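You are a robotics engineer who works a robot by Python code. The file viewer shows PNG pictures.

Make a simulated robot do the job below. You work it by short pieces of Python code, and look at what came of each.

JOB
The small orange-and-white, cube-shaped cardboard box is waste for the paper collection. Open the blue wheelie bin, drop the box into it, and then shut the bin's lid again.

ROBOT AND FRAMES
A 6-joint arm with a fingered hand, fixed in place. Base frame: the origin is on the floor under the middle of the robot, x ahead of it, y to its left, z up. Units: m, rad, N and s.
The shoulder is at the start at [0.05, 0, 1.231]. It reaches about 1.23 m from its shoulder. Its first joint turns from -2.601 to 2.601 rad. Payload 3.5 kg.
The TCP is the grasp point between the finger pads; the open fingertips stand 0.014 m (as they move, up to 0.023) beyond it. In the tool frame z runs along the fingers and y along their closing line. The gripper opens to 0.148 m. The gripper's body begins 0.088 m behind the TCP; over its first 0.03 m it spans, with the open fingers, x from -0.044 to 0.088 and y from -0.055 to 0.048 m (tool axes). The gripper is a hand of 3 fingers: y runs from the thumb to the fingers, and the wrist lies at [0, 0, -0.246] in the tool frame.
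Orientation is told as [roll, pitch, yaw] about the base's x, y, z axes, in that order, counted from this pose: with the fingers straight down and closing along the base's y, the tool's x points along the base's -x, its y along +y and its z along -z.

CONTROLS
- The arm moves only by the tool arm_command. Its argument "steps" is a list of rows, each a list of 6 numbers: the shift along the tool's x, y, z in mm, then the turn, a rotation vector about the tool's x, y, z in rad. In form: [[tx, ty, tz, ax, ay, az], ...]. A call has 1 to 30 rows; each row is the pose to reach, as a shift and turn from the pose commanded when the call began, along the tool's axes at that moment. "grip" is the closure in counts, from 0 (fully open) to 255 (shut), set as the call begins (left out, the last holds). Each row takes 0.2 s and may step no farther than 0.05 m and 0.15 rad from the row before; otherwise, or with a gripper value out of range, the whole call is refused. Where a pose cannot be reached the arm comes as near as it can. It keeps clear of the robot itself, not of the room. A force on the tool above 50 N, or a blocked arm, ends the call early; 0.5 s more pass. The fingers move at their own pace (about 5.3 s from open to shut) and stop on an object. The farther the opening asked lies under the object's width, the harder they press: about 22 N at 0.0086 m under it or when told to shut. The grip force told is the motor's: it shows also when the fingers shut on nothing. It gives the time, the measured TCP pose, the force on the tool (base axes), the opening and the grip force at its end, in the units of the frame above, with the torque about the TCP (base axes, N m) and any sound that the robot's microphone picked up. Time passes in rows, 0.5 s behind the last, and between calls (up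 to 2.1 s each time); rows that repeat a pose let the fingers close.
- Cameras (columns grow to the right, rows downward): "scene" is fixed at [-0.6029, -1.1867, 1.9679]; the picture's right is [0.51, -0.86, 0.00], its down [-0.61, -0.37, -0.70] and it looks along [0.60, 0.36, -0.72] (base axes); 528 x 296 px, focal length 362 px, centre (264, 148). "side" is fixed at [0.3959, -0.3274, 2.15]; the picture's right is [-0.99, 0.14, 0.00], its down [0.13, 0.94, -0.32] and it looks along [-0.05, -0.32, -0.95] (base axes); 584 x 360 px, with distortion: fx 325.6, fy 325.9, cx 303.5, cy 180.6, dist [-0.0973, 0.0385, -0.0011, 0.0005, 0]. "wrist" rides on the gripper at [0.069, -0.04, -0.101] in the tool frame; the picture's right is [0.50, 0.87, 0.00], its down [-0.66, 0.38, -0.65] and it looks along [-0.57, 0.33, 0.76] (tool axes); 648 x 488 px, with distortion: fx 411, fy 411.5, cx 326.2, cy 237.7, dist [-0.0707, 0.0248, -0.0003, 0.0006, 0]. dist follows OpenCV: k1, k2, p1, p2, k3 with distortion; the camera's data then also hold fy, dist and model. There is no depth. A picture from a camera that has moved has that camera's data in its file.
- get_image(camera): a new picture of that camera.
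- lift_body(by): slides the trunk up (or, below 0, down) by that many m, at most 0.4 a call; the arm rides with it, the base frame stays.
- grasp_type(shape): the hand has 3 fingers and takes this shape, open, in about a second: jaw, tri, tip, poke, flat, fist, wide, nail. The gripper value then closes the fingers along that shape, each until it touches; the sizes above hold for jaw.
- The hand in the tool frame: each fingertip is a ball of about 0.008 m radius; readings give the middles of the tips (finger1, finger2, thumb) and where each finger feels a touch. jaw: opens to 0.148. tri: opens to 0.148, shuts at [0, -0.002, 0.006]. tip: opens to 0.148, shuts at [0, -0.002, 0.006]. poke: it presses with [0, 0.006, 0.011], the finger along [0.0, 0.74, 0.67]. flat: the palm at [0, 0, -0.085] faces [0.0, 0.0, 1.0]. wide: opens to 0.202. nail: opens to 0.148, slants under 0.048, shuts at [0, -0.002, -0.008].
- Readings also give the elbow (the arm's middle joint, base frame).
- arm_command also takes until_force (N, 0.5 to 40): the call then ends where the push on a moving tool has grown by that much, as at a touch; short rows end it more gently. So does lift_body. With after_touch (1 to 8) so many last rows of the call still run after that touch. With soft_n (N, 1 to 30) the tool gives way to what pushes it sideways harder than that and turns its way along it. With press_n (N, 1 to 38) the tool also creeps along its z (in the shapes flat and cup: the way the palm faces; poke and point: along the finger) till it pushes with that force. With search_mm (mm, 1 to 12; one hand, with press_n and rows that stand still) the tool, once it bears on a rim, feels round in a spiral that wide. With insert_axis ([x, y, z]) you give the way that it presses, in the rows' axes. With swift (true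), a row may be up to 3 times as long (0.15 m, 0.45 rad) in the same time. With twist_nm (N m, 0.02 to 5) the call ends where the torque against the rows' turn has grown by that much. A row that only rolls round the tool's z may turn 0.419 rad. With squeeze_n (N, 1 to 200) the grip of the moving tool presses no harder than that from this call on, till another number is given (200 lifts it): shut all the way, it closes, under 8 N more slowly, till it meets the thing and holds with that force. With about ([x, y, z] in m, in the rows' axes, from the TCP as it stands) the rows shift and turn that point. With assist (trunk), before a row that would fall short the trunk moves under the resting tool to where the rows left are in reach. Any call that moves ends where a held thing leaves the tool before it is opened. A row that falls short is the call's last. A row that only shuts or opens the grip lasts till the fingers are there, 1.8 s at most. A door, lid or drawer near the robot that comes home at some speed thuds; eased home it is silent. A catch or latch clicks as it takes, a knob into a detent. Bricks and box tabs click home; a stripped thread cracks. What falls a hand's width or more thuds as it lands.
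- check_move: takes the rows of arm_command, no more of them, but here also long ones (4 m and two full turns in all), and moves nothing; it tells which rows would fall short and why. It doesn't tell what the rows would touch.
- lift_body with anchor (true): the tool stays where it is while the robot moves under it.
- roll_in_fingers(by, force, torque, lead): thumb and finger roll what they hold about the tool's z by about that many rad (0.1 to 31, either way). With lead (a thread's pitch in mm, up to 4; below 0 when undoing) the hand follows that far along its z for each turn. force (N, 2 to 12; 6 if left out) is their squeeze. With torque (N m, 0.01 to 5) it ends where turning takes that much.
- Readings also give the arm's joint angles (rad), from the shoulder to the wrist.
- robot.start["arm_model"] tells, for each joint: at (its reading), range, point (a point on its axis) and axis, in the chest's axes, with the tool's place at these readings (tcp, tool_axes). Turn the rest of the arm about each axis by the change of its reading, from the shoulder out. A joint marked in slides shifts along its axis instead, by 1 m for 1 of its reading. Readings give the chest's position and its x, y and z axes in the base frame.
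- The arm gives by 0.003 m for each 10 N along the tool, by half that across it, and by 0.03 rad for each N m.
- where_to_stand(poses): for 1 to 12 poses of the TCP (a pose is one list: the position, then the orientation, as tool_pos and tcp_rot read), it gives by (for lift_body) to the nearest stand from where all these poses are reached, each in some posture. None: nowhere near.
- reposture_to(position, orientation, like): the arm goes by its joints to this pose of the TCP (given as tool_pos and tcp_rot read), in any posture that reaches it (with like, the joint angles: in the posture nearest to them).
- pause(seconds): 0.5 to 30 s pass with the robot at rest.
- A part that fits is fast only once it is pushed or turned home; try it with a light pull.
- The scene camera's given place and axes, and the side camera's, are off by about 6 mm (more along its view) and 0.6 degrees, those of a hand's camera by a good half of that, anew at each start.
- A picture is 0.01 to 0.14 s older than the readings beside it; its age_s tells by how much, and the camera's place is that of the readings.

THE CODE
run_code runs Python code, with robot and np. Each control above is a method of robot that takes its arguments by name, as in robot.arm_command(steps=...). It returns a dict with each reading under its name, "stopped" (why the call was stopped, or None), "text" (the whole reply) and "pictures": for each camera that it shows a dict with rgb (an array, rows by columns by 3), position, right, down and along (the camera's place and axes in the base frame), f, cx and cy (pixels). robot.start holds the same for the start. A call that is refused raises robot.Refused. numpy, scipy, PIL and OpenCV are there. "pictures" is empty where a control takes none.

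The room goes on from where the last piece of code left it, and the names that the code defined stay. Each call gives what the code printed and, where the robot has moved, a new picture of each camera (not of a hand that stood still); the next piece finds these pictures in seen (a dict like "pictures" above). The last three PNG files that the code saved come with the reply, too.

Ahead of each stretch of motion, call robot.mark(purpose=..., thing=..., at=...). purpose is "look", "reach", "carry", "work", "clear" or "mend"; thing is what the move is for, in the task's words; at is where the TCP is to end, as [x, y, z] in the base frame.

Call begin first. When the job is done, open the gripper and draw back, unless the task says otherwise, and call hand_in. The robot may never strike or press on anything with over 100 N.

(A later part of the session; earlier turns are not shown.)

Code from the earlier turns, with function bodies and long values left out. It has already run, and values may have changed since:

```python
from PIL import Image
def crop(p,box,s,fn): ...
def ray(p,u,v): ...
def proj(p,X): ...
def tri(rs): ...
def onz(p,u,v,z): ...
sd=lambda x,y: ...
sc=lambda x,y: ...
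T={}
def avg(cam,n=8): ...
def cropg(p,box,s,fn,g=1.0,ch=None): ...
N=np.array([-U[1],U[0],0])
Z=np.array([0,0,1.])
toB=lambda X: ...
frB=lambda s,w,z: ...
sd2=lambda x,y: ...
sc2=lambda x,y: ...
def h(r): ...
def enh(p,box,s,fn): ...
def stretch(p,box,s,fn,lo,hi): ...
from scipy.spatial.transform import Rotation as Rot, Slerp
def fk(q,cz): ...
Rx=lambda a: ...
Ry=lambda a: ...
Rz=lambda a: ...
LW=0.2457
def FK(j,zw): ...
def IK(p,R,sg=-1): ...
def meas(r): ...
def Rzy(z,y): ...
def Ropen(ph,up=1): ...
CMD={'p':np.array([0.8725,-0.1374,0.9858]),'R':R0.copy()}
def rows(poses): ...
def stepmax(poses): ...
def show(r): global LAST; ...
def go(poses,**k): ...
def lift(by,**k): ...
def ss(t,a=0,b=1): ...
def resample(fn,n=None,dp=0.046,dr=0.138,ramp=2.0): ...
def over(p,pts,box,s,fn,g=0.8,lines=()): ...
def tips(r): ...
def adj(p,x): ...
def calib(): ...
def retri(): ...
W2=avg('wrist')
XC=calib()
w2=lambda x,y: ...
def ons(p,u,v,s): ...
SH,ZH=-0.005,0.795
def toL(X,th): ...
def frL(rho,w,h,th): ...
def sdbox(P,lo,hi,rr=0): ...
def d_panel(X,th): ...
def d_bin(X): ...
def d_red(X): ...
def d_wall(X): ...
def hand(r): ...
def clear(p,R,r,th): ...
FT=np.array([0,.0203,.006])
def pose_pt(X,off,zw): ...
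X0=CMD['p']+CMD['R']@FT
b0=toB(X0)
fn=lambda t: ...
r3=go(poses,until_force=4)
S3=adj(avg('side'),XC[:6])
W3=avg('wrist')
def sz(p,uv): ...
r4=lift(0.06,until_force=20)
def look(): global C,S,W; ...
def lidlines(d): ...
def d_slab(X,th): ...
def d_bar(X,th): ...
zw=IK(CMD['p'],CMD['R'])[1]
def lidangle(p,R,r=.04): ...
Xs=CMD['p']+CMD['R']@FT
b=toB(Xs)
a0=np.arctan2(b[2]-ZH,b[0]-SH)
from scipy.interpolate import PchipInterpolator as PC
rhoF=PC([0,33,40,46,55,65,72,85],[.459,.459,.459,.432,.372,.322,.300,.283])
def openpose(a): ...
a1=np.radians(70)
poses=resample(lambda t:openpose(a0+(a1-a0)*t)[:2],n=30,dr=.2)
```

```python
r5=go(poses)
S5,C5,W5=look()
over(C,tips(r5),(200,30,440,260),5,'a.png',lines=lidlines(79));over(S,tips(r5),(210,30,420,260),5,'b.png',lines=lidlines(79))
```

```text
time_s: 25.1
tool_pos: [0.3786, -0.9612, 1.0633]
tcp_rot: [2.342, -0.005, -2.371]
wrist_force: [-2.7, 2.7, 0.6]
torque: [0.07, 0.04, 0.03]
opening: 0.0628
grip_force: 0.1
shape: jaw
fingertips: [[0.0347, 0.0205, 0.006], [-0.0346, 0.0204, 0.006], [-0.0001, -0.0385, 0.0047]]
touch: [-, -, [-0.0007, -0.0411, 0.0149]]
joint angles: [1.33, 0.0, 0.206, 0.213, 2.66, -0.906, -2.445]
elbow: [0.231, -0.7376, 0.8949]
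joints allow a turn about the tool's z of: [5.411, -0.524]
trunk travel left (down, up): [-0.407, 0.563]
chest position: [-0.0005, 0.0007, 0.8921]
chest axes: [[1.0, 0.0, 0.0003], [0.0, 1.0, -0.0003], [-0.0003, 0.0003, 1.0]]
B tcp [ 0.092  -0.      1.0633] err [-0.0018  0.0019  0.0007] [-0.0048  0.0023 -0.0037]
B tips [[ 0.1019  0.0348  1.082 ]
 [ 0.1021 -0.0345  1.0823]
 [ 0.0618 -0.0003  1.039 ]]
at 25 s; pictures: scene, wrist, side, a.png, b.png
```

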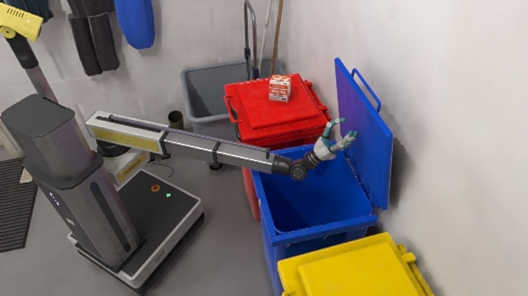

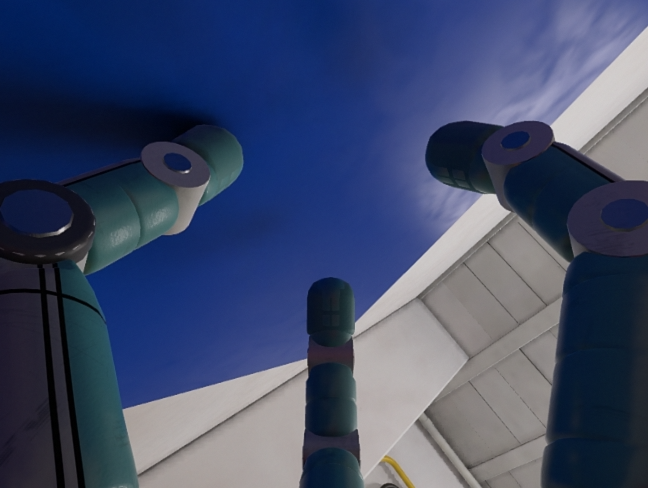

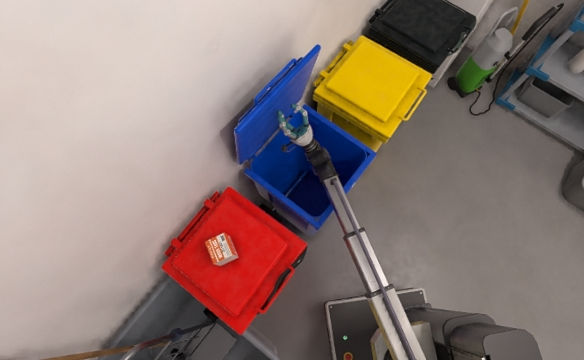

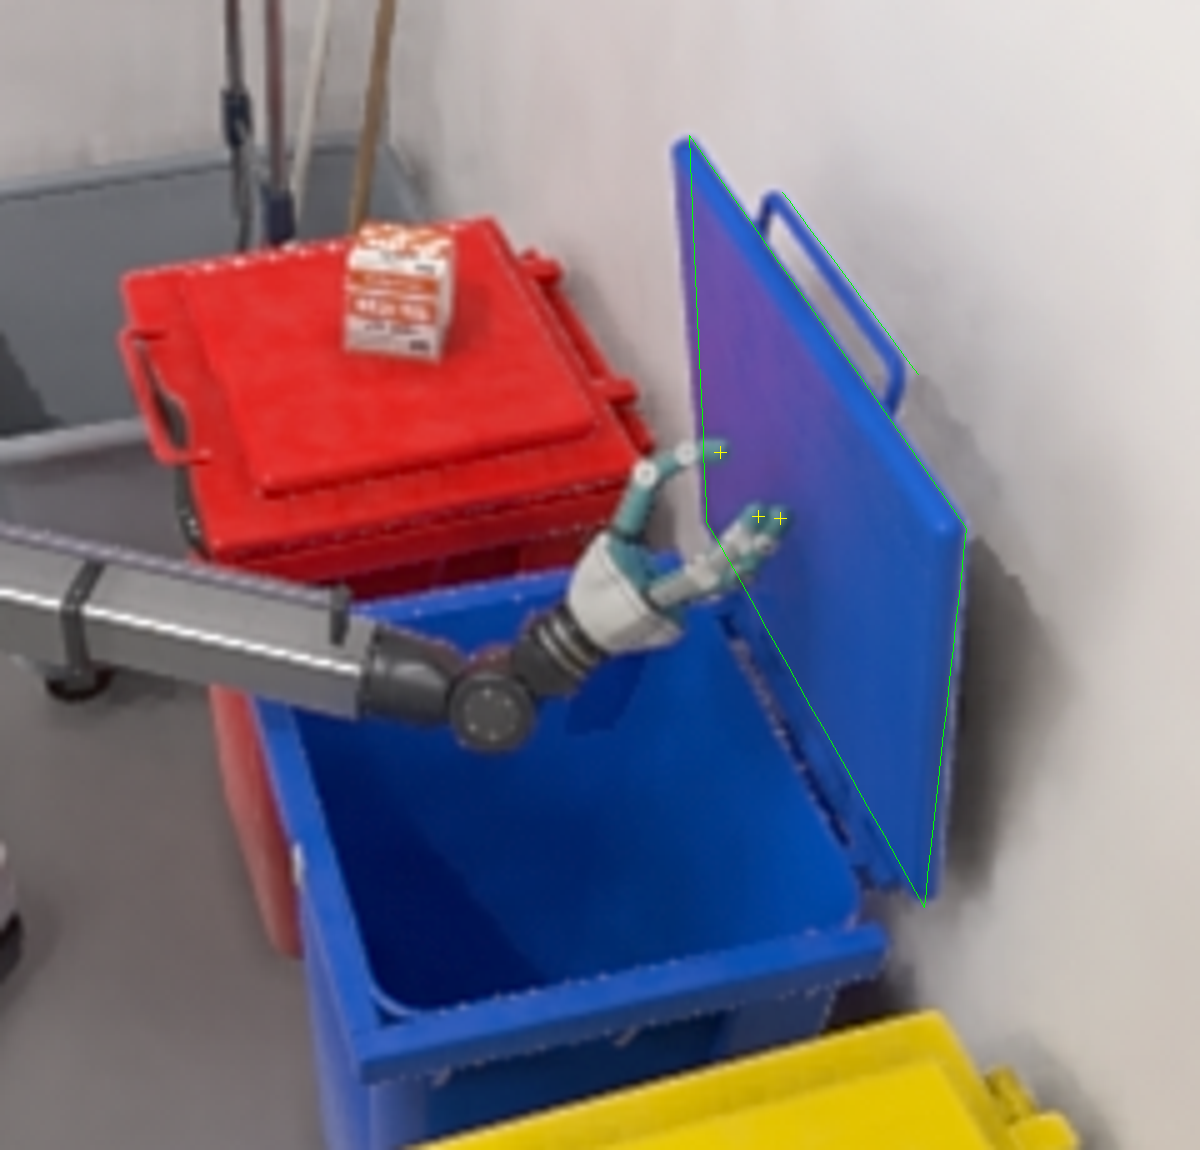

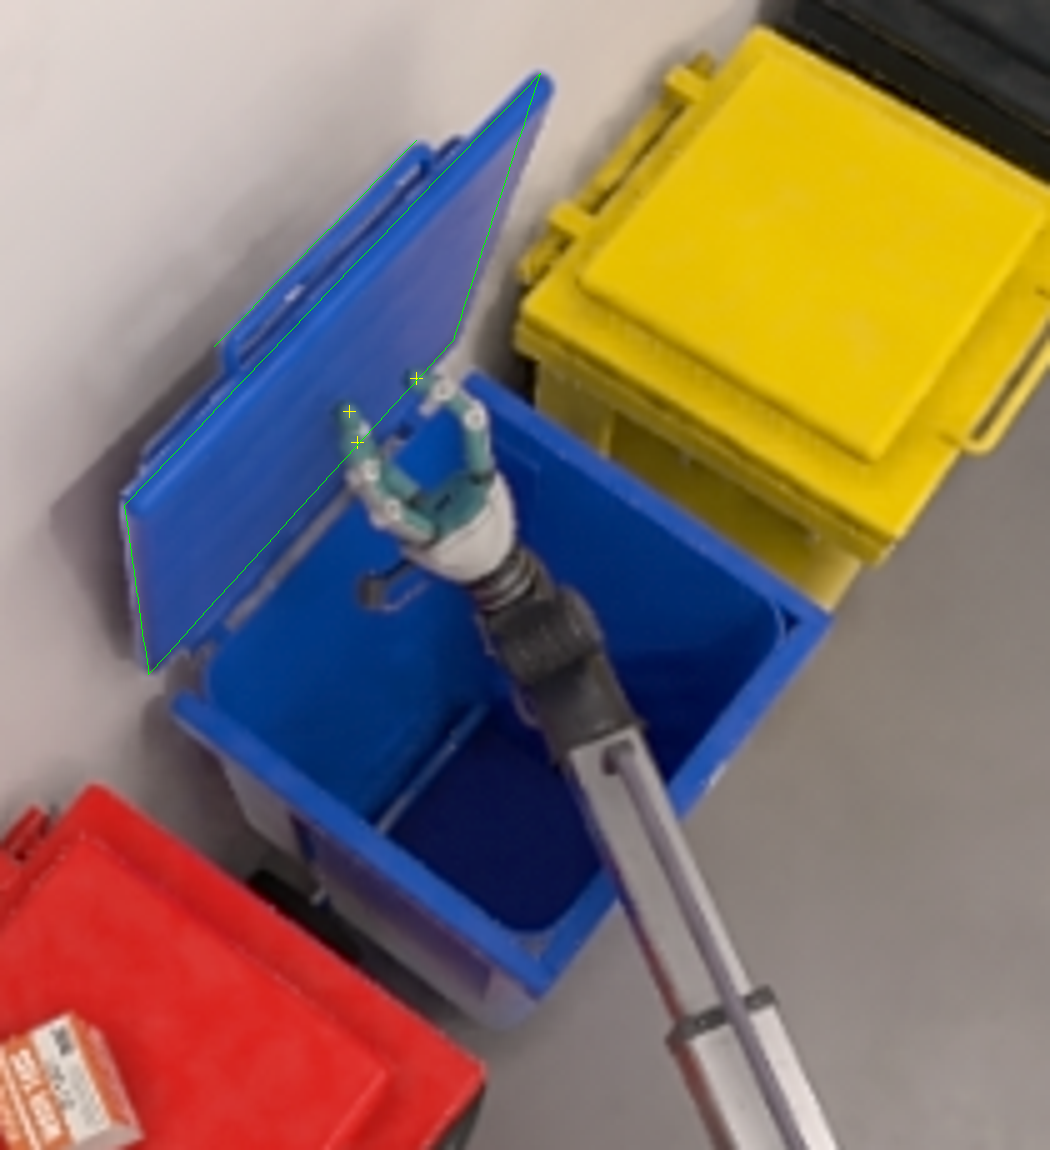

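```python
p0,Rr=CMD['p'].copy(),CMD['R'].copy()
r6=go([(p0-N*.040*t,Rr) for t in np.linspace(0,1,9)[1:]],until_force=4)
S6,C6,W6=look()
over(C,tips(r6),(200,30,440,260),5,'a.png',lines=lidlines(87));over(S,tips(r6),(200,20,410,250),5,'b.png',lines=lidlines(87))
```

```text
time_s: 26.1
tool_pos: [0.3791, -0.9621, 1.0632]
tcp_rot: [2.341, -0.005, -2.371]
wrist_force: [-2.2, 1.7, 0.5]
torque: [0.03, 0.02, 0.0]
opening: 0.0661
grip_force: 0.0
shape: jaw
fingertips: [[0.0347, 0.0205, 0.006], [-0.0346, 0.0204, 0.006], [0.0003, -0.0413, 0.0059]]
touch: [-, -, [-0.0005, -0.0459, 0.0156]]
joint angles: [1.33, 0.0, 0.208, 0.215, 2.66, -0.904, -2.445]
elbow: [0.2307, -0.7393, 0.8922]
joints allow a turn about the tool's z of: [5.411, -0.524]
trunk travel left (down, up): [-0.407, 0.563]
chest position: [-0.0005, 0.0006, 0.8921]
chest axes: [[1.0, 0.0, 0.0002], [0.0, 1.0, -0.0001], [-0.0002, 0.0001, 1.0]]
stopped in row 3: the force on the tool changed by as much as was asked; the commanded pose now lies on the row's line, as far along as the tool got
B tcp [ 0.091  -0.0003  1.0632] err [0. 0. 0.] [0. 0. 0.]
B tips [[ 0.1009  0.0345  1.0819]
 [ 0.1011 -0.0348  1.0822]
 [ 0.058  -0.0002  1.0377]]
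at 26 s; pictures: scene, wrist, side, a.png, b.png
```

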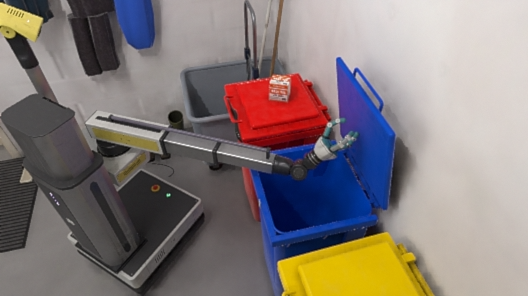

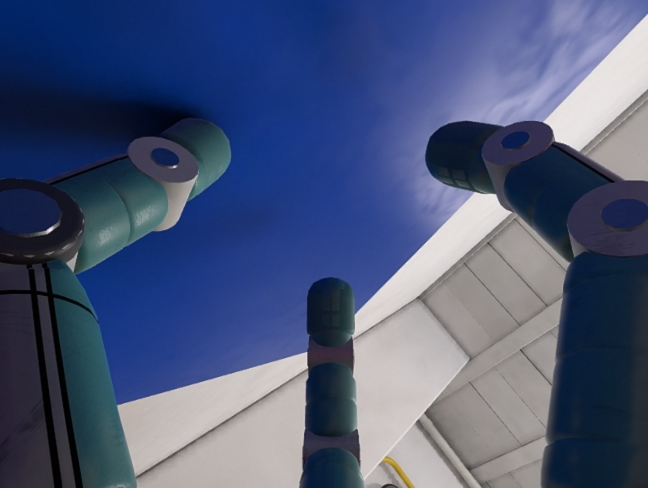

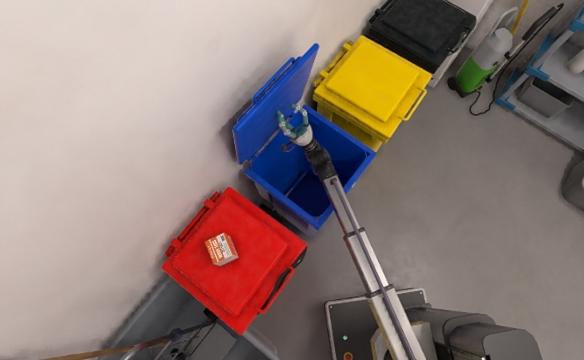

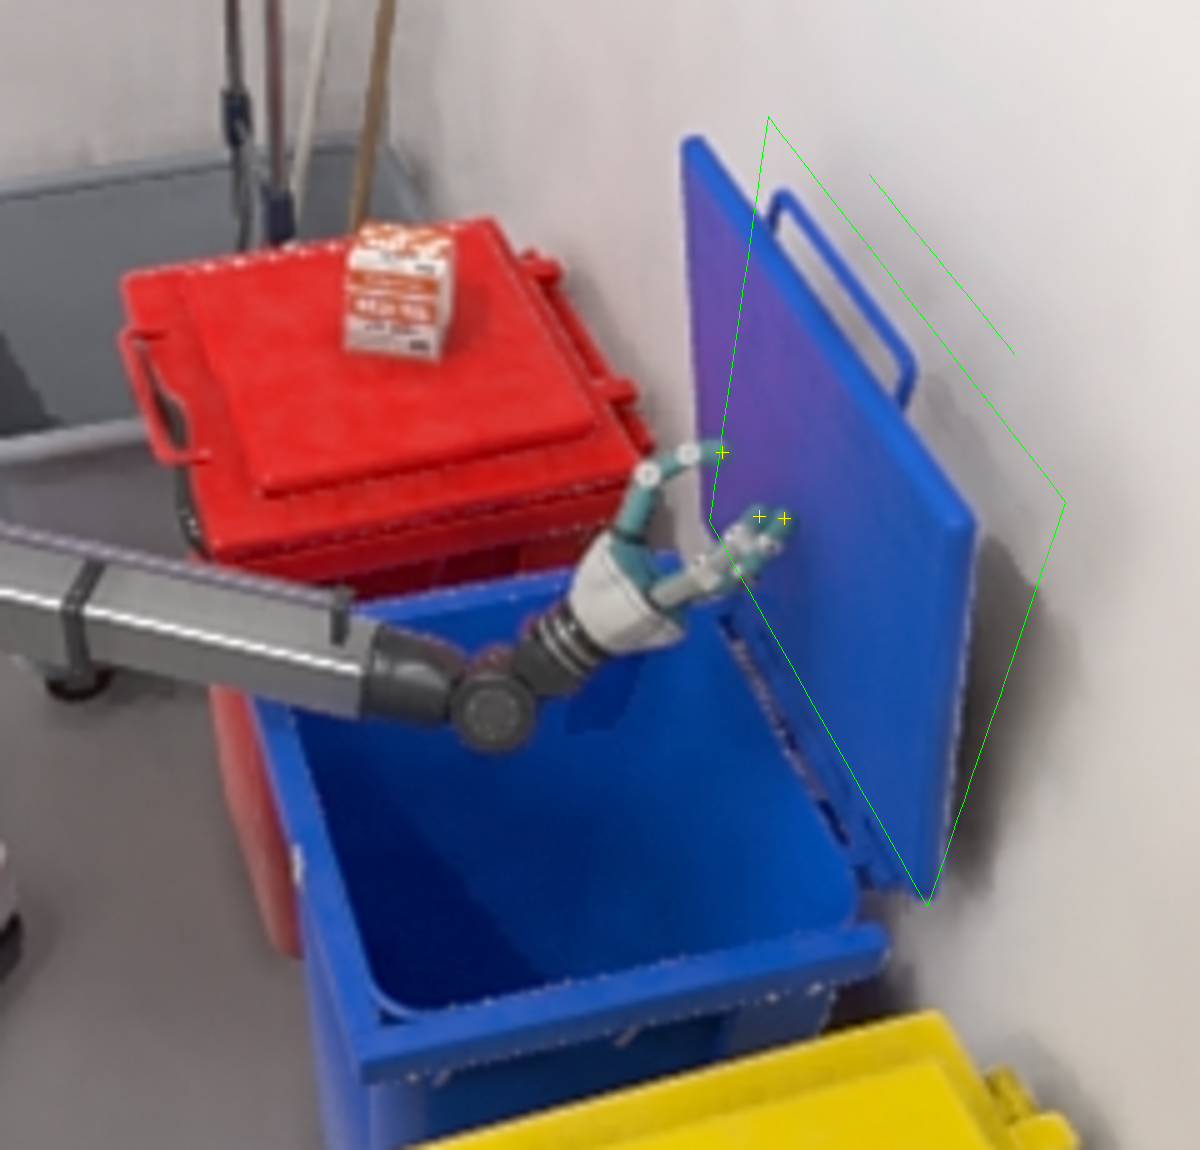

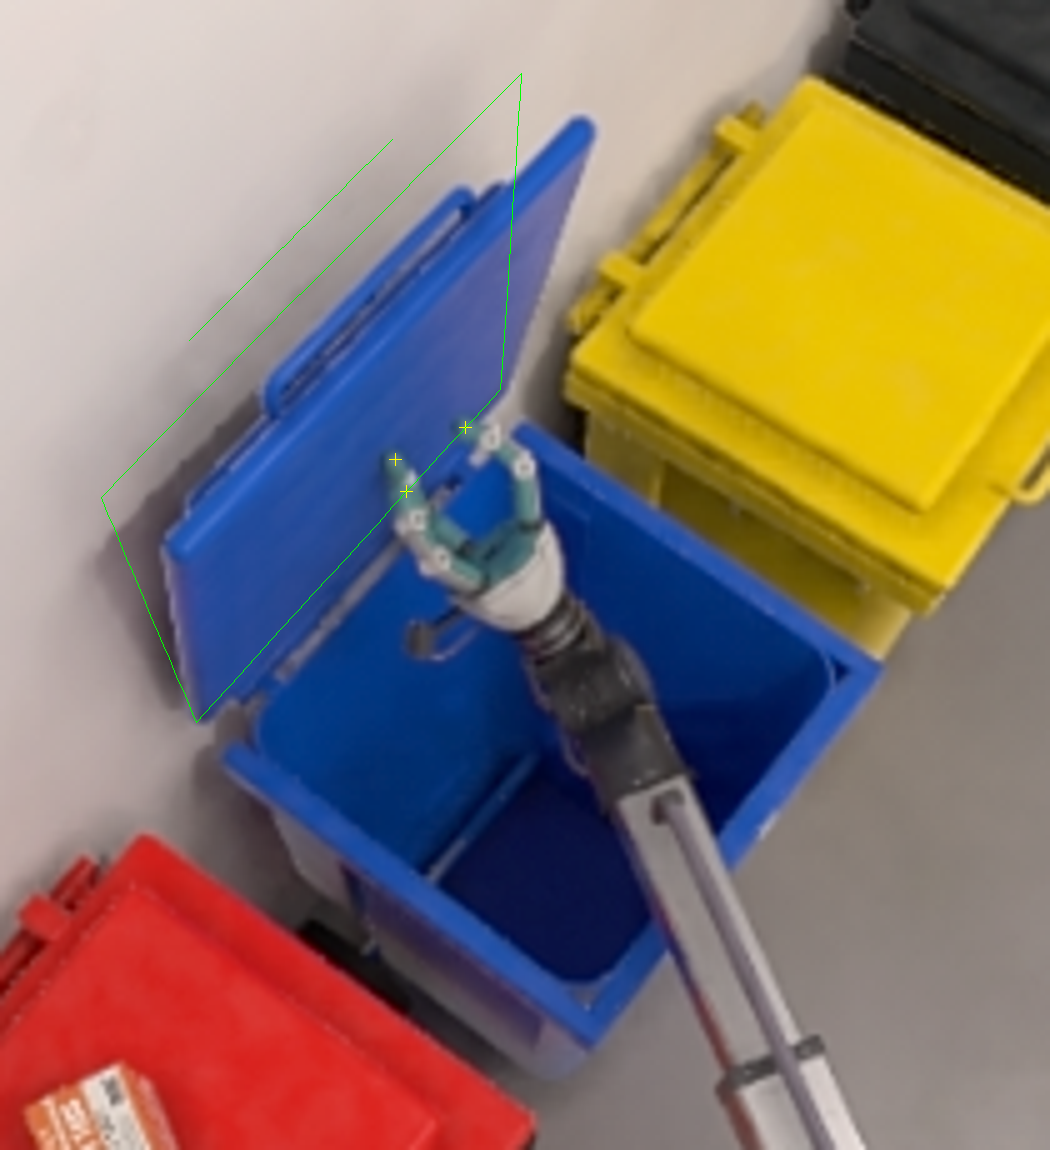

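```python
p0,Rr=CMD['p'].copy(),CMD['R'].copy()
r7=go([(p0-N*.034*t,Rr) for t in ss(np.linspace(0,1,11)[1:])],until_force=9)
S7,C7,W7=look()
over(C,tips(r7),(200,30,440,260),5,'a.png',lines=lidlines(86));over(S,tips(r7),(200,20,410,250),5,'b.png',lines=lidlines(86))
```

```text
time_s: 28.6
tool_pos: [0.4029, -0.9835, 1.0641]
tcp_rot: [2.344, -0.004, -2.368]
wrist_force: [-6.1, 7.0, 1.8]
torque: [0.09, 0.06, 0.06]
opening: 0.0622
grip_force: 0.0
shape: jaw
fingertips: [[0.0347, 0.0205, 0.006], [-0.0346, 0.0204, 0.006], [0.0007, -0.0369, 0.0047]]
touch: [-, -, [0.0024, -0.039, 0.0134]]
joint angles: [1.311, 0.0, 0.222, 0.227, 2.67, -0.897, -2.463]
elbow: [0.2531, -0.76, 0.8919]
joints allow a turn about the tool's z of: [5.411, -0.524]
trunk travel left (down, up): [-0.407, 0.563]
chest position: [-0.0015, -0.0005, 0.8912]
chest axes: [[1.0, -0.0002, 0.0006], [0.0002, 1.0, -0.0008], [-0.0006, 0.0008, 1.0]]
B tcp [0.0591 0.0018 1.0641] err [0.     0.0029 0.0009] [-0.0015 -0.0028  0.003 ]
B tips [[ 0.0691  0.0366  1.0828]
 [ 0.0691 -0.0327  1.083 ]
 [ 0.03    0.0024  1.041 ]]
at 29 s; pictures: scene, wrist, side, a.png, b.png
```

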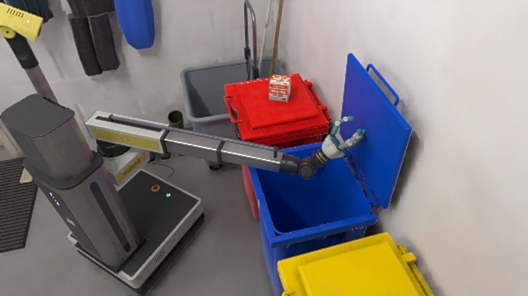

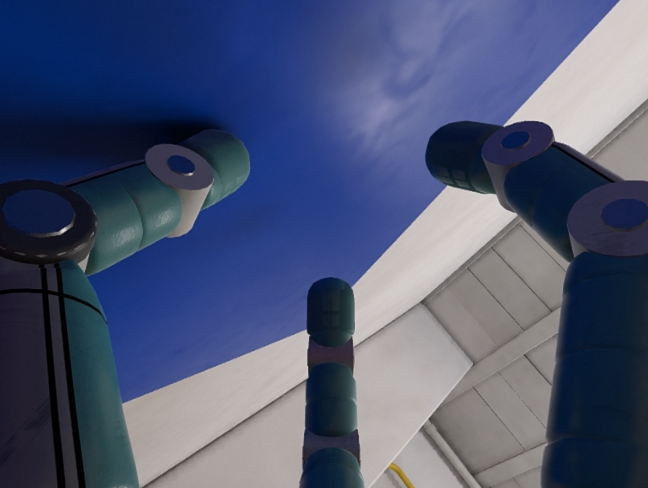

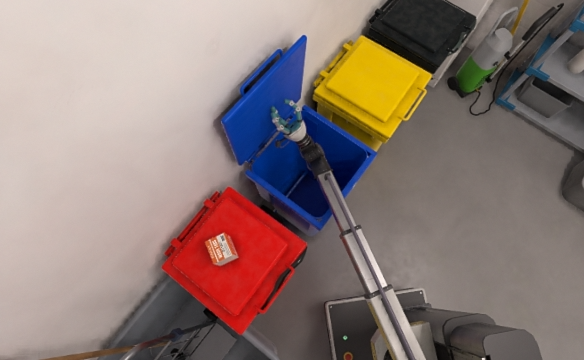

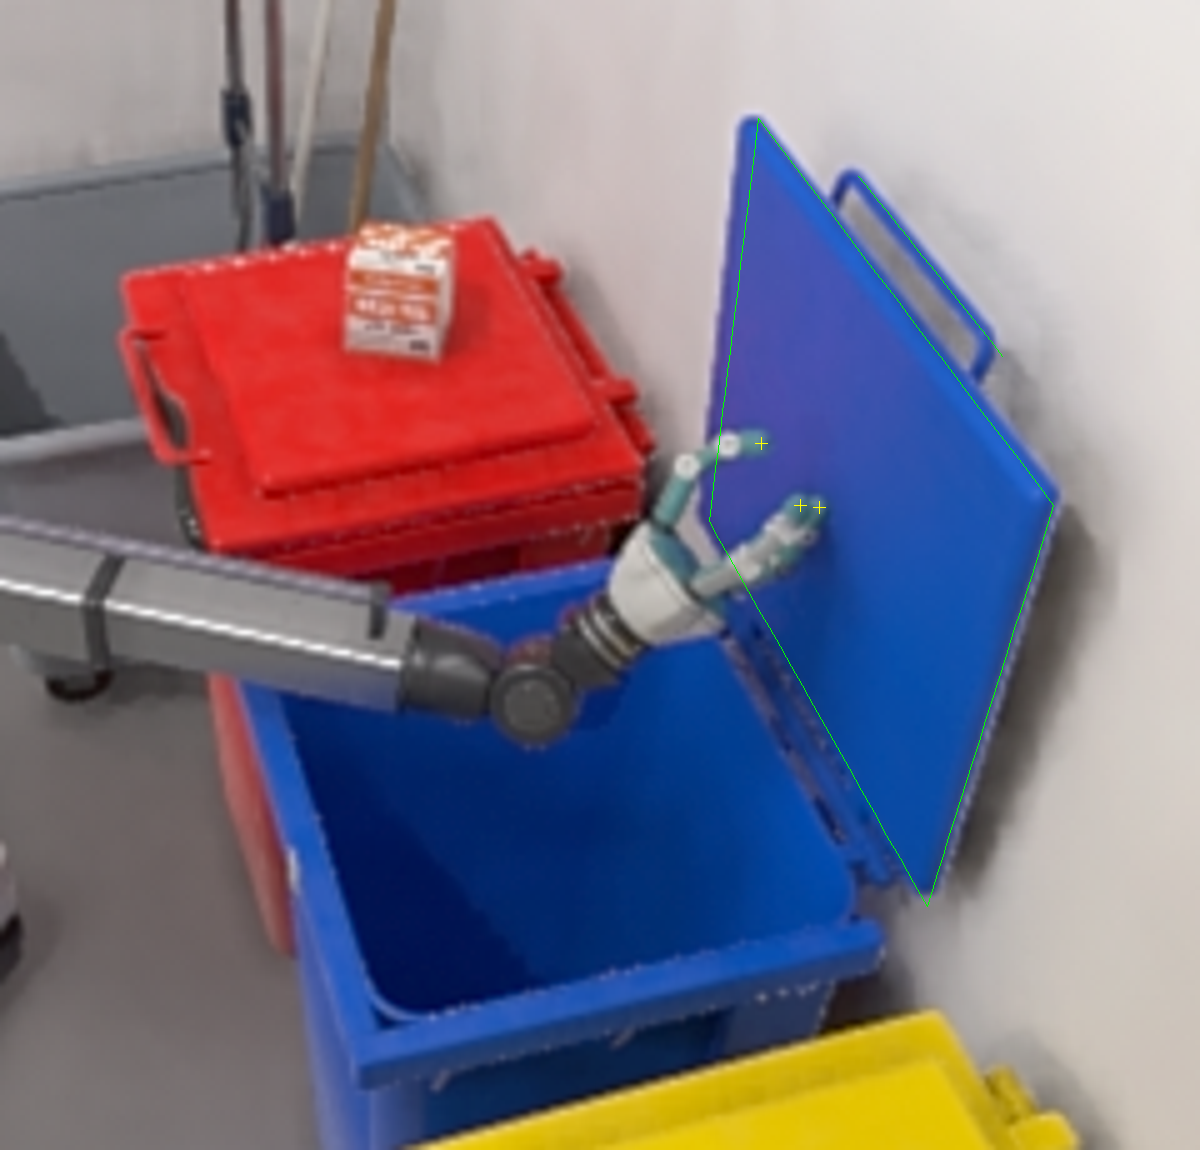

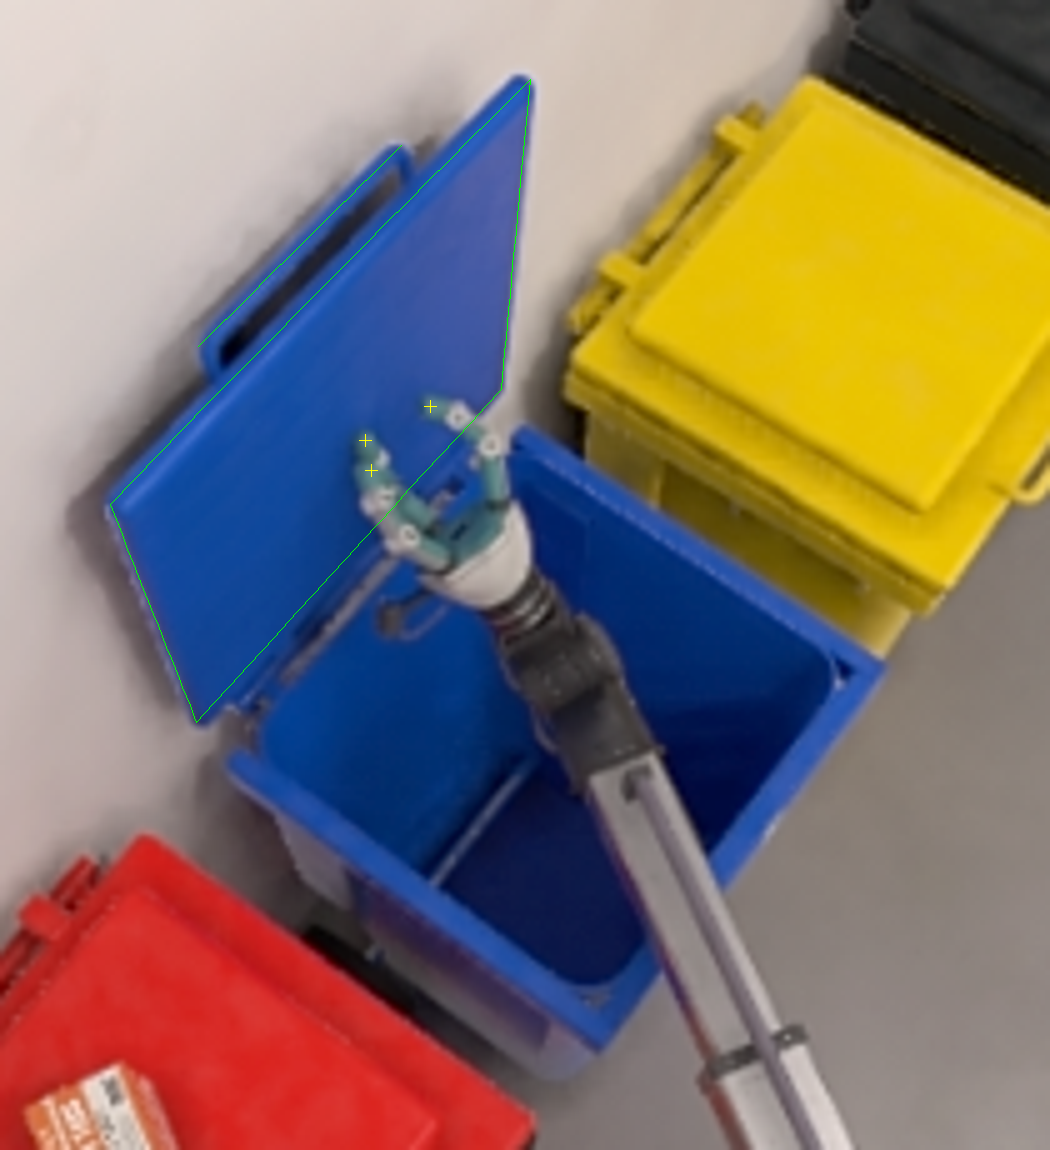

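```python
p0,Rr=CMD['p'].copy(),CMD['R'].copy()
robot.mark(purpose='clear',thing="blue wheelie bin's lid",at=list(map(float,p0+N*.10)))
r8=go([(p0+N*.10*t,Rr) for t in ss(np.linspace(0,1,10)[1:])])
S8,C8,W8=look()
over(C,tips(r8),(200,30,440,260),5,'a.png',lines=lidlines(86));over(S,tips(r8),(200,20,410,250),5,'b.png',lines=lidlines(86))
```

```text
time_s: 30.8
tool_pos: [0.3342, -0.9147, 1.0627]
tcp_rot: [2.34, -0.006, -2.372]
wrist_force: [0.1, -0.1, -0.5]
torque: [-0.02, -0.02, -0.01]
opening: 0.0637
grip_force: 0.1
shape: jaw
fingertips: [[0.0347, 0.0205, 0.006], [-0.0346, 0.0204, 0.006], [0.0001, -0.0401, 0.0069]]
joint angles: [1.37, 0.0, 0.18, 0.187, 2.63, -0.923, -2.4]
elbow: [0.1894, -0.6908, 0.8908]
joints allow a turn about the tool's z of: [5.411, -0.524]
trunk travel left (down, up): [-0.407, 0.563]
chest position: [0.0002, 0.0005, 0.8923]
chest axes: [[1.0, -0.0001, 0.0], [0.0001, 1.0, 0.0001], [0.0, -0.0001, 1.0]]
B tcp [0.1563 0.0008 1.0627] err [ 0.0012  0.0002 -0.0005] [ 0.      0.0014 -0.001 ]
B tips [[ 0.1661  0.0356  1.0814]
 [ 0.1664 -0.0337  1.0817]
 [ 0.1235  0.0006  1.0387]]
at 31 s; pictures: scene, wrist, side, a.png, b.png
```

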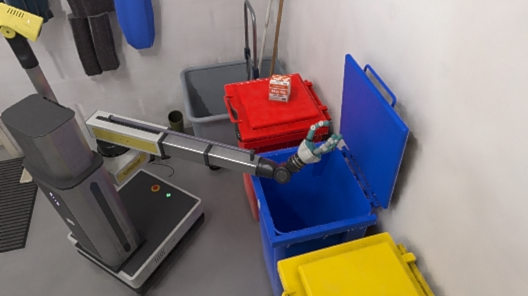

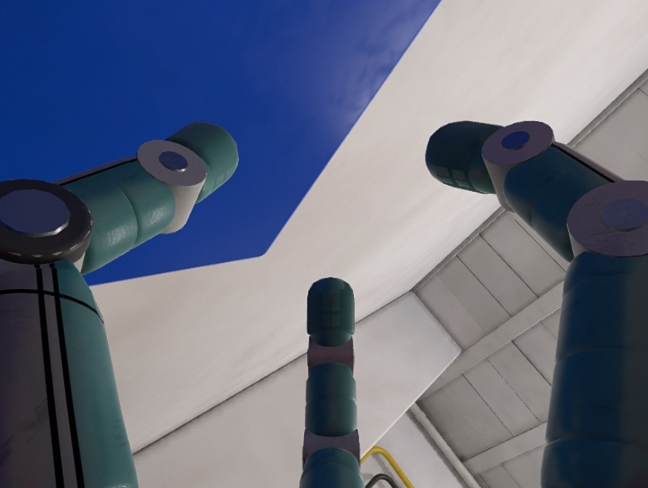

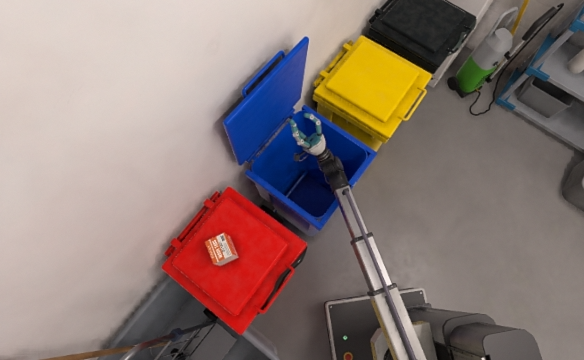

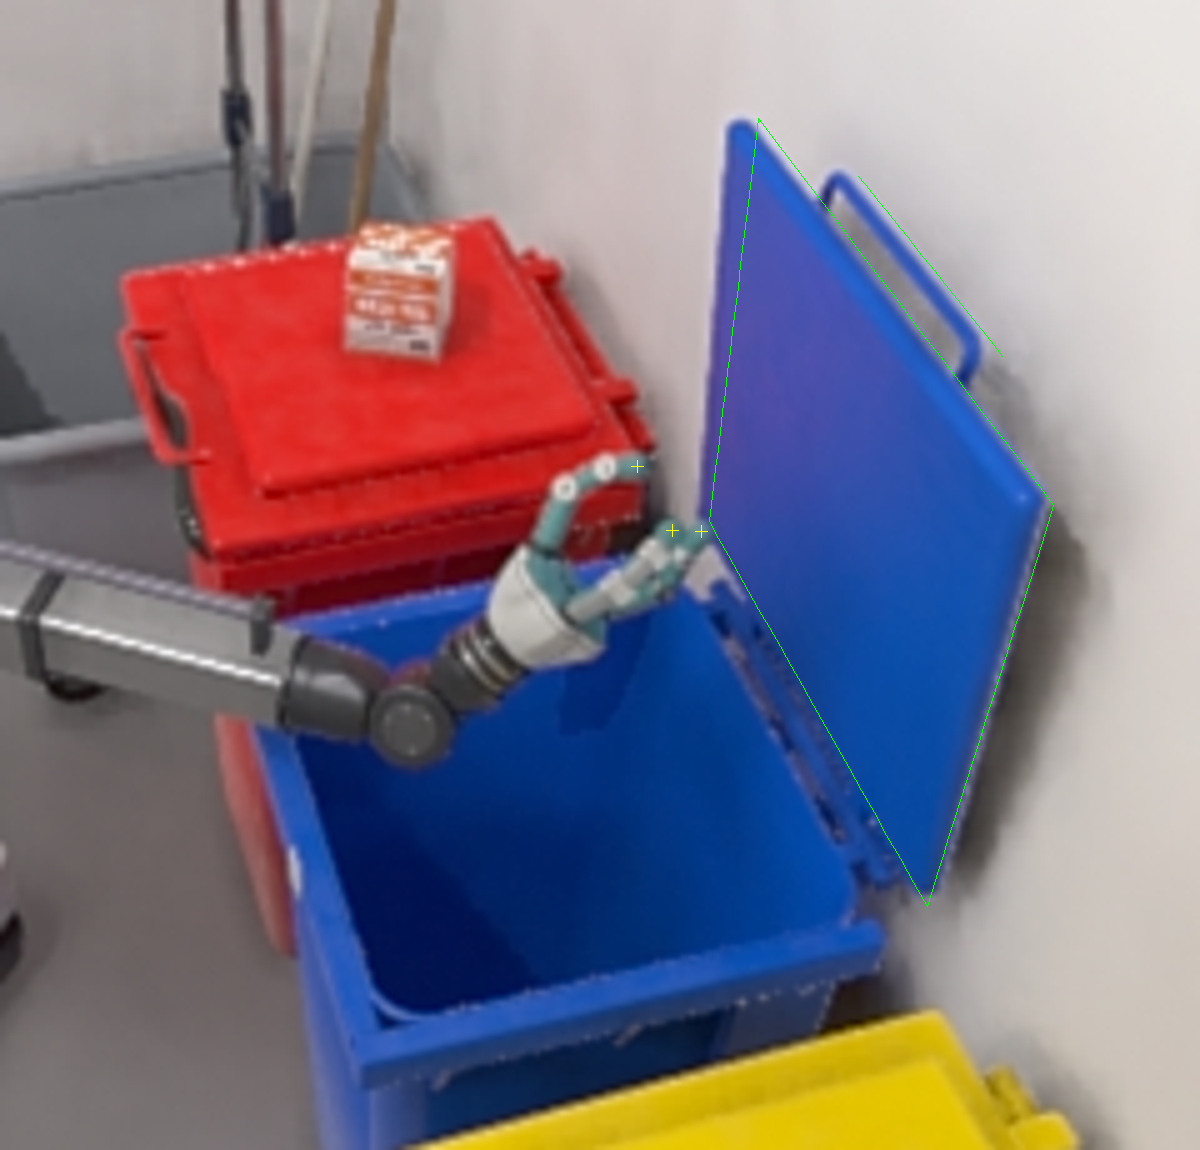

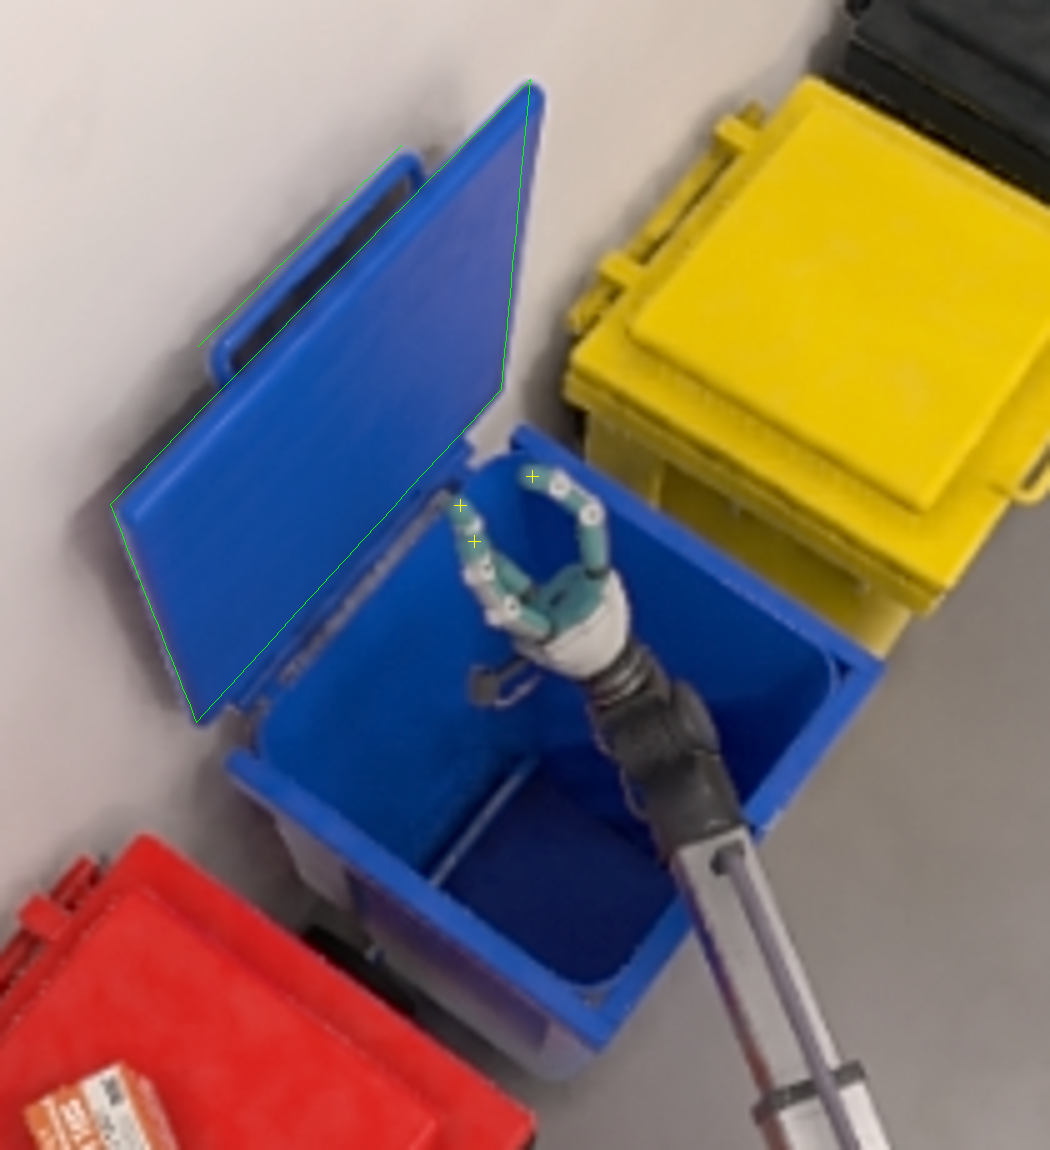

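```python
def bluearea(p): a=p['rgb'].astype(int); return int(((a[...,2]-a[...,0]>25)&(a[...,2]-a[...,1]>25)).sum())
g=robot.get_image(camera='wrist');print(g['text'])
print(bluearea(W8),bluearea(seen['wrist']),bluearea(g['pictures']['wrist']))
look();print(bluearea(W))
Image.fromarray(np.hstack([W8['rgb'][200:300,200:330],W['rgb'][200:300,200:330]])).resize((1300,500)).save('a.png')
```

```text
taken
76762 76953 76713
77300
at 31 s; pictures: a.png
```

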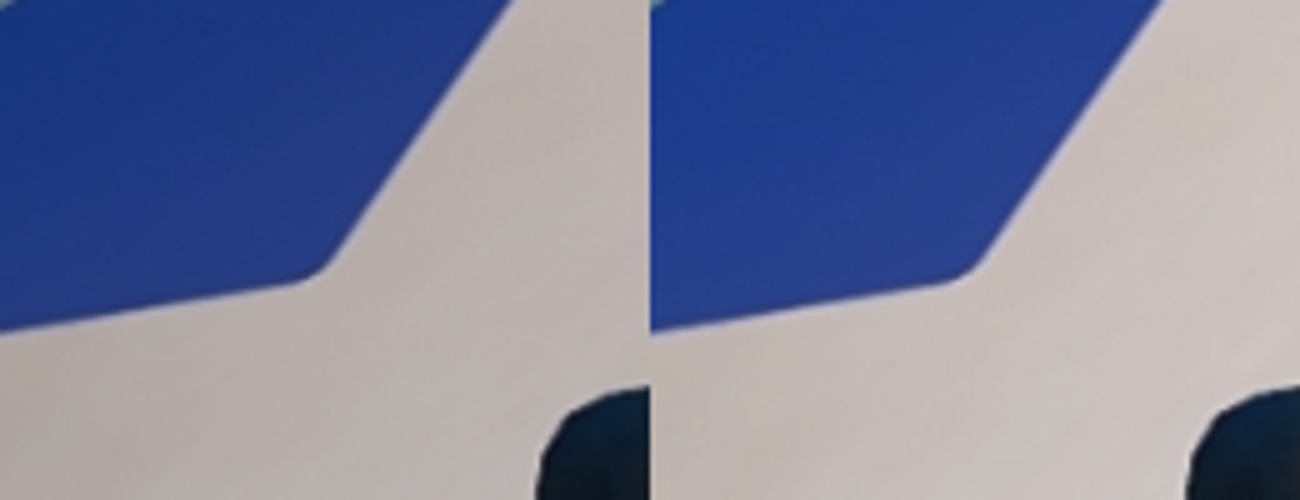

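```python
robot.pause(seconds=2);Wp=avg('wrist',3)
def edge(p):
    a=p['rgb'].astype(float)[150:170,280:380,0];lo=a[:,:5].mean();hi=a[:,-5:].mean();return ((hi-a)/(hi-lo)).sum(1).mean()
print(edge(W8),edge(W),edge(Wp))
bc=np.mean([T[k] for k in('t1','t2','t3','t4')],0);e2=T['t2']-T['t1']+T['t3']-T['t4'];e2[2]=0
if abs(edge(Wp)-edge(W8))<1:
    robot.mark(purpose='reach',thing="orange-and-white cardboard box",at=[float(bc[0]),float(bc[1]),0.905])
    r9=lift(0.335)
    S9,C9,W9=look();over(C,tips(r9),(200,0,440,260),4,'a.png',lines=lidlines(85))
    zw=IK(CMD['p'],CMD['R'])[1];Rg=Rzy(-Z,-e2);sl=Slerp([0,1],Rot.from_matrix([CMD['R'],Rg]));p0=CMD['p'].copy()
    def at_zw(p,R,zw): p=np.array(p,float);p[2]=zw+LW*R[2,2];return p,R
    def fn(t): return at_zw(p0+(bc-p0)*t+N*.07*np.sin(np.pi*t),sl(t).as_matrix(),zw)
    poses=resample(fn);print(len(poses),stepmax(poses))
    for p,R in poses: print(toB(p),IK(p,R)[0],clear(p,R,.082,np.radians(85)))
    print(robot.check_move(steps=rows(poses))['text'])
```

```text
48.558851905451036 48.48725402504472 48.98296318831761
time_s: 37.0
tool_pos: [0.3343, -0.9152, 1.3981]
tcp_rot: [2.342, -0.006, -2.372]
wrist_force: [-0.3, 0.1, -1.0]
torque: [0.03, -0.01, -0.01]
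opening: 0.0637
grip_force: 0.0
shape: jaw
fingertips: [[0.0347, 0.0205, 0.006], [-0.0346, 0.0204, 0.006], [0.0001, -0.0401, 0.0069]]
joint angles: [1.37, 0.0, 0.18, 0.187, 2.632, -0.925, -2.4]
elbow: [0.1903, -0.6919, 1.2252]
trunk travel left (down, up): [-0.742, 0.228]
chest position: [0.0005, -0.0001, 1.2261]
chest axes: [[1.0, 0.0, 0.0], [0.0, 1.0, 0.0], [0.0, 0.0, 1.0]]
B tcp [0.1559 0.0005 1.3981] err [ 0.0013 -0.0003  0.0011] [-0.0014  0.     -0.001 ]
B tips [[ 0.1657  0.0353  1.4168]
 [ 0.166  -0.034   1.4171]
 [ 0.123   0.0003  1.3742]]
20 (np.float64(0.043955273241619124), 0.13187364121511402)
[0.1607 0.0072 1.3913] [ 1.3676  0.7923  2.612  -0.8944 -2.3862] {'f1': 210, 'f2': 210, 'th': 107, 'body': 159, 'bar': 107, 'bin': 388, 'red': 406, 'wall': 143}
[0.1717 0.0297 1.3731] [ 1.3548  0.7554  2.5539 -0.8033 -2.3459] {'f1': 217, 'f2': 217, 'th': 100, 'body': 175, 'bar': 108, 'bin': 388, 'red': 403, 'wall': 159}
[0.1859 0.0597 1.3466] [ 1.334   0.7096  2.4633 -0.6824 -2.2772] {'f1': 212, 'f2': 210, 'th': 101, 'body': 197, 'bar': 120, 'bin': 388, 'red': 399, 'wall': 182}
[0.1994 0.0897 1.3179] [ 1.308   0.6682  2.349  -0.5626 -2.1822] {'f1': 200, 'f2': 201, 'th': 114, 'body': 218, 'bar': 141, 'bin': 388, 'red': 393, 'wall': 204}
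[0.2117 0.1194 1.288 ] [ 1.2765  0.6324  2.1941 -0.4473 -2.0431] {'f1': 190, 'f2': 193, 'th': 137, 'body': 238, 'bar': 171, 'bin': 388, 'red': 387, 'wall': 226}
[0.2226 0.1488 1.2572] [ 1.239   0.6026  1.9599 -0.3417 -1.8207] {'f1': 180, 'f2': 189, 'th': 161, 'body': 257, 'bar': 206, 'bin': 383, 'red': 369, 'wall': 247}
[0.2319 0.1782 1.2258] [ 1.1954  0.5792  1.5694 -0.2605 -1.4368] {'f1': 175, 'f2': 189, 'th': 183, 'body': 271, 'bar': 215, 'bin': 351, 'red': 339, 'wall': 258}
[0.2394 0.2079 1.1942] [ 1.1461  0.5627  0.9886 -0.2367 -0.8566] {'f1': 177, 'f2': 193, 'th': 203, 'body': 276, 'bar': 224, 'bin': 320, 'red': 296, 'wall': 259}
[0.2451 0.2378 1.1628] [ 1.0918  0.5535  0.4641 -0.2915 -0.3256] {'f1': 187, 'f2': 198, 'th': 225, 'body': 278, 'bar': 239, 'bin': 291, 'red': 256, 'wall': 258}
[0.2487 0.2678 1.1323] [ 1.0351  0.5521  0.1605 -0.3961 -0.0077] {'f1': 200, 'f2': 203, 'th': 247, 'body': 279, 'bar': 259, 'bin': 270, 'red': 219, 'wall': 254}
[0.2501 0.2978 1.1035] [ 0.9783  0.5586  0.0013 -0.5217  0.1737] {'f1': 214, 'f2': 205, 'th': 270, 'body': 280, 'bar': 283, 'bin': 256, 'red': 188, 'wall': 249}
[0.2494 0.3278 1.0767] [ 0.9236  0.5725 -0.0815 -0.6552  0.2864] {'f1': 230, 'f2': 208, 'th': 292, 'body': 281, 'bar': 308, 'bin': 251, 'red': 164, 'wall': 243}
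[0.2467 0.3578 1.0525] [ 0.8727  0.5934 -0.1208 -0.7911  0.3627] {'f1': 247, 'f2': 213, 'th': 314, 'body': 282, 'bar': 334, 'bin': 255, 'red': 146, 'wall': 235}
[0.2421 0.3878 1.0312] [ 0.8268  0.6205 -0.133  -0.9266  0.4185] {'f1': 264, 'f2': 221, 'th': 332, 'body': 282, 'bar': 360, 'bin': 263, 'red': 132, 'wall': 225}
[0.2359 0.4178 1.0133] [ 0.7864  0.6528 -0.127  -1.0602  0.4622] {'f1': 284, 'f2': 230, 'th': 339, 'body': 284, 'bar': 384, 'bin': 255, 'red': 122, 'wall': 215}
[0.2283 0.4478 0.999 ] [ 0.7513  0.6894 -0.1082 -1.1916  0.4988] {'f1': 304, 'f2': 242, 'th': 347, 'body': 288, 'bar': 406, 'bin': 255, 'red': 117, 'wall': 205}
[0.2196 0.4778 0.9886] [ 0.7211  0.7293 -0.0796 -1.3205  0.5318] {'f1': 325, 'f2': 256, 'th': 356, 'body': 294, 'bar': 421, 'bin': 262, 'red': 117, 'wall': 194}
[0.2102 0.5078 0.9823] [ 0.6951  0.7714 -0.0433 -1.4469  0.5638] {'f1': 343, 'f2': 272, 'th': 366, 'body': 303, 'bar': 419, 'bin': 275, 'red': 120, 'wall': 183}
[0.2029 0.5303 0.9804] [ 0.678   0.8039 -0.0114 -1.5401  0.5884] {'f1': 354, 'f2': 285, 'th': 375, 'body': 306, 'bar': 420, 'bin': 289, 'red': 126, 'wall': 176}
[0.2004 0.5378 0.9802] [ 0.6726  0.8148  0.     -1.5708  0.5969] {'f1': 358, 'f2': 290, 'th': 378, 'body': 306, 'bar': 421, 'bin': 295, 'red': 129, 'wall': 173}
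every row is in reach
fingertips at the last pose, as now bent (base frame): [[0.727, -0.517, 0.975], [0.66, -0.538, 0.975], [0.676, -0.47, 0.975]]
at 37 s; pictures: scene, wrist, side, a.png
```

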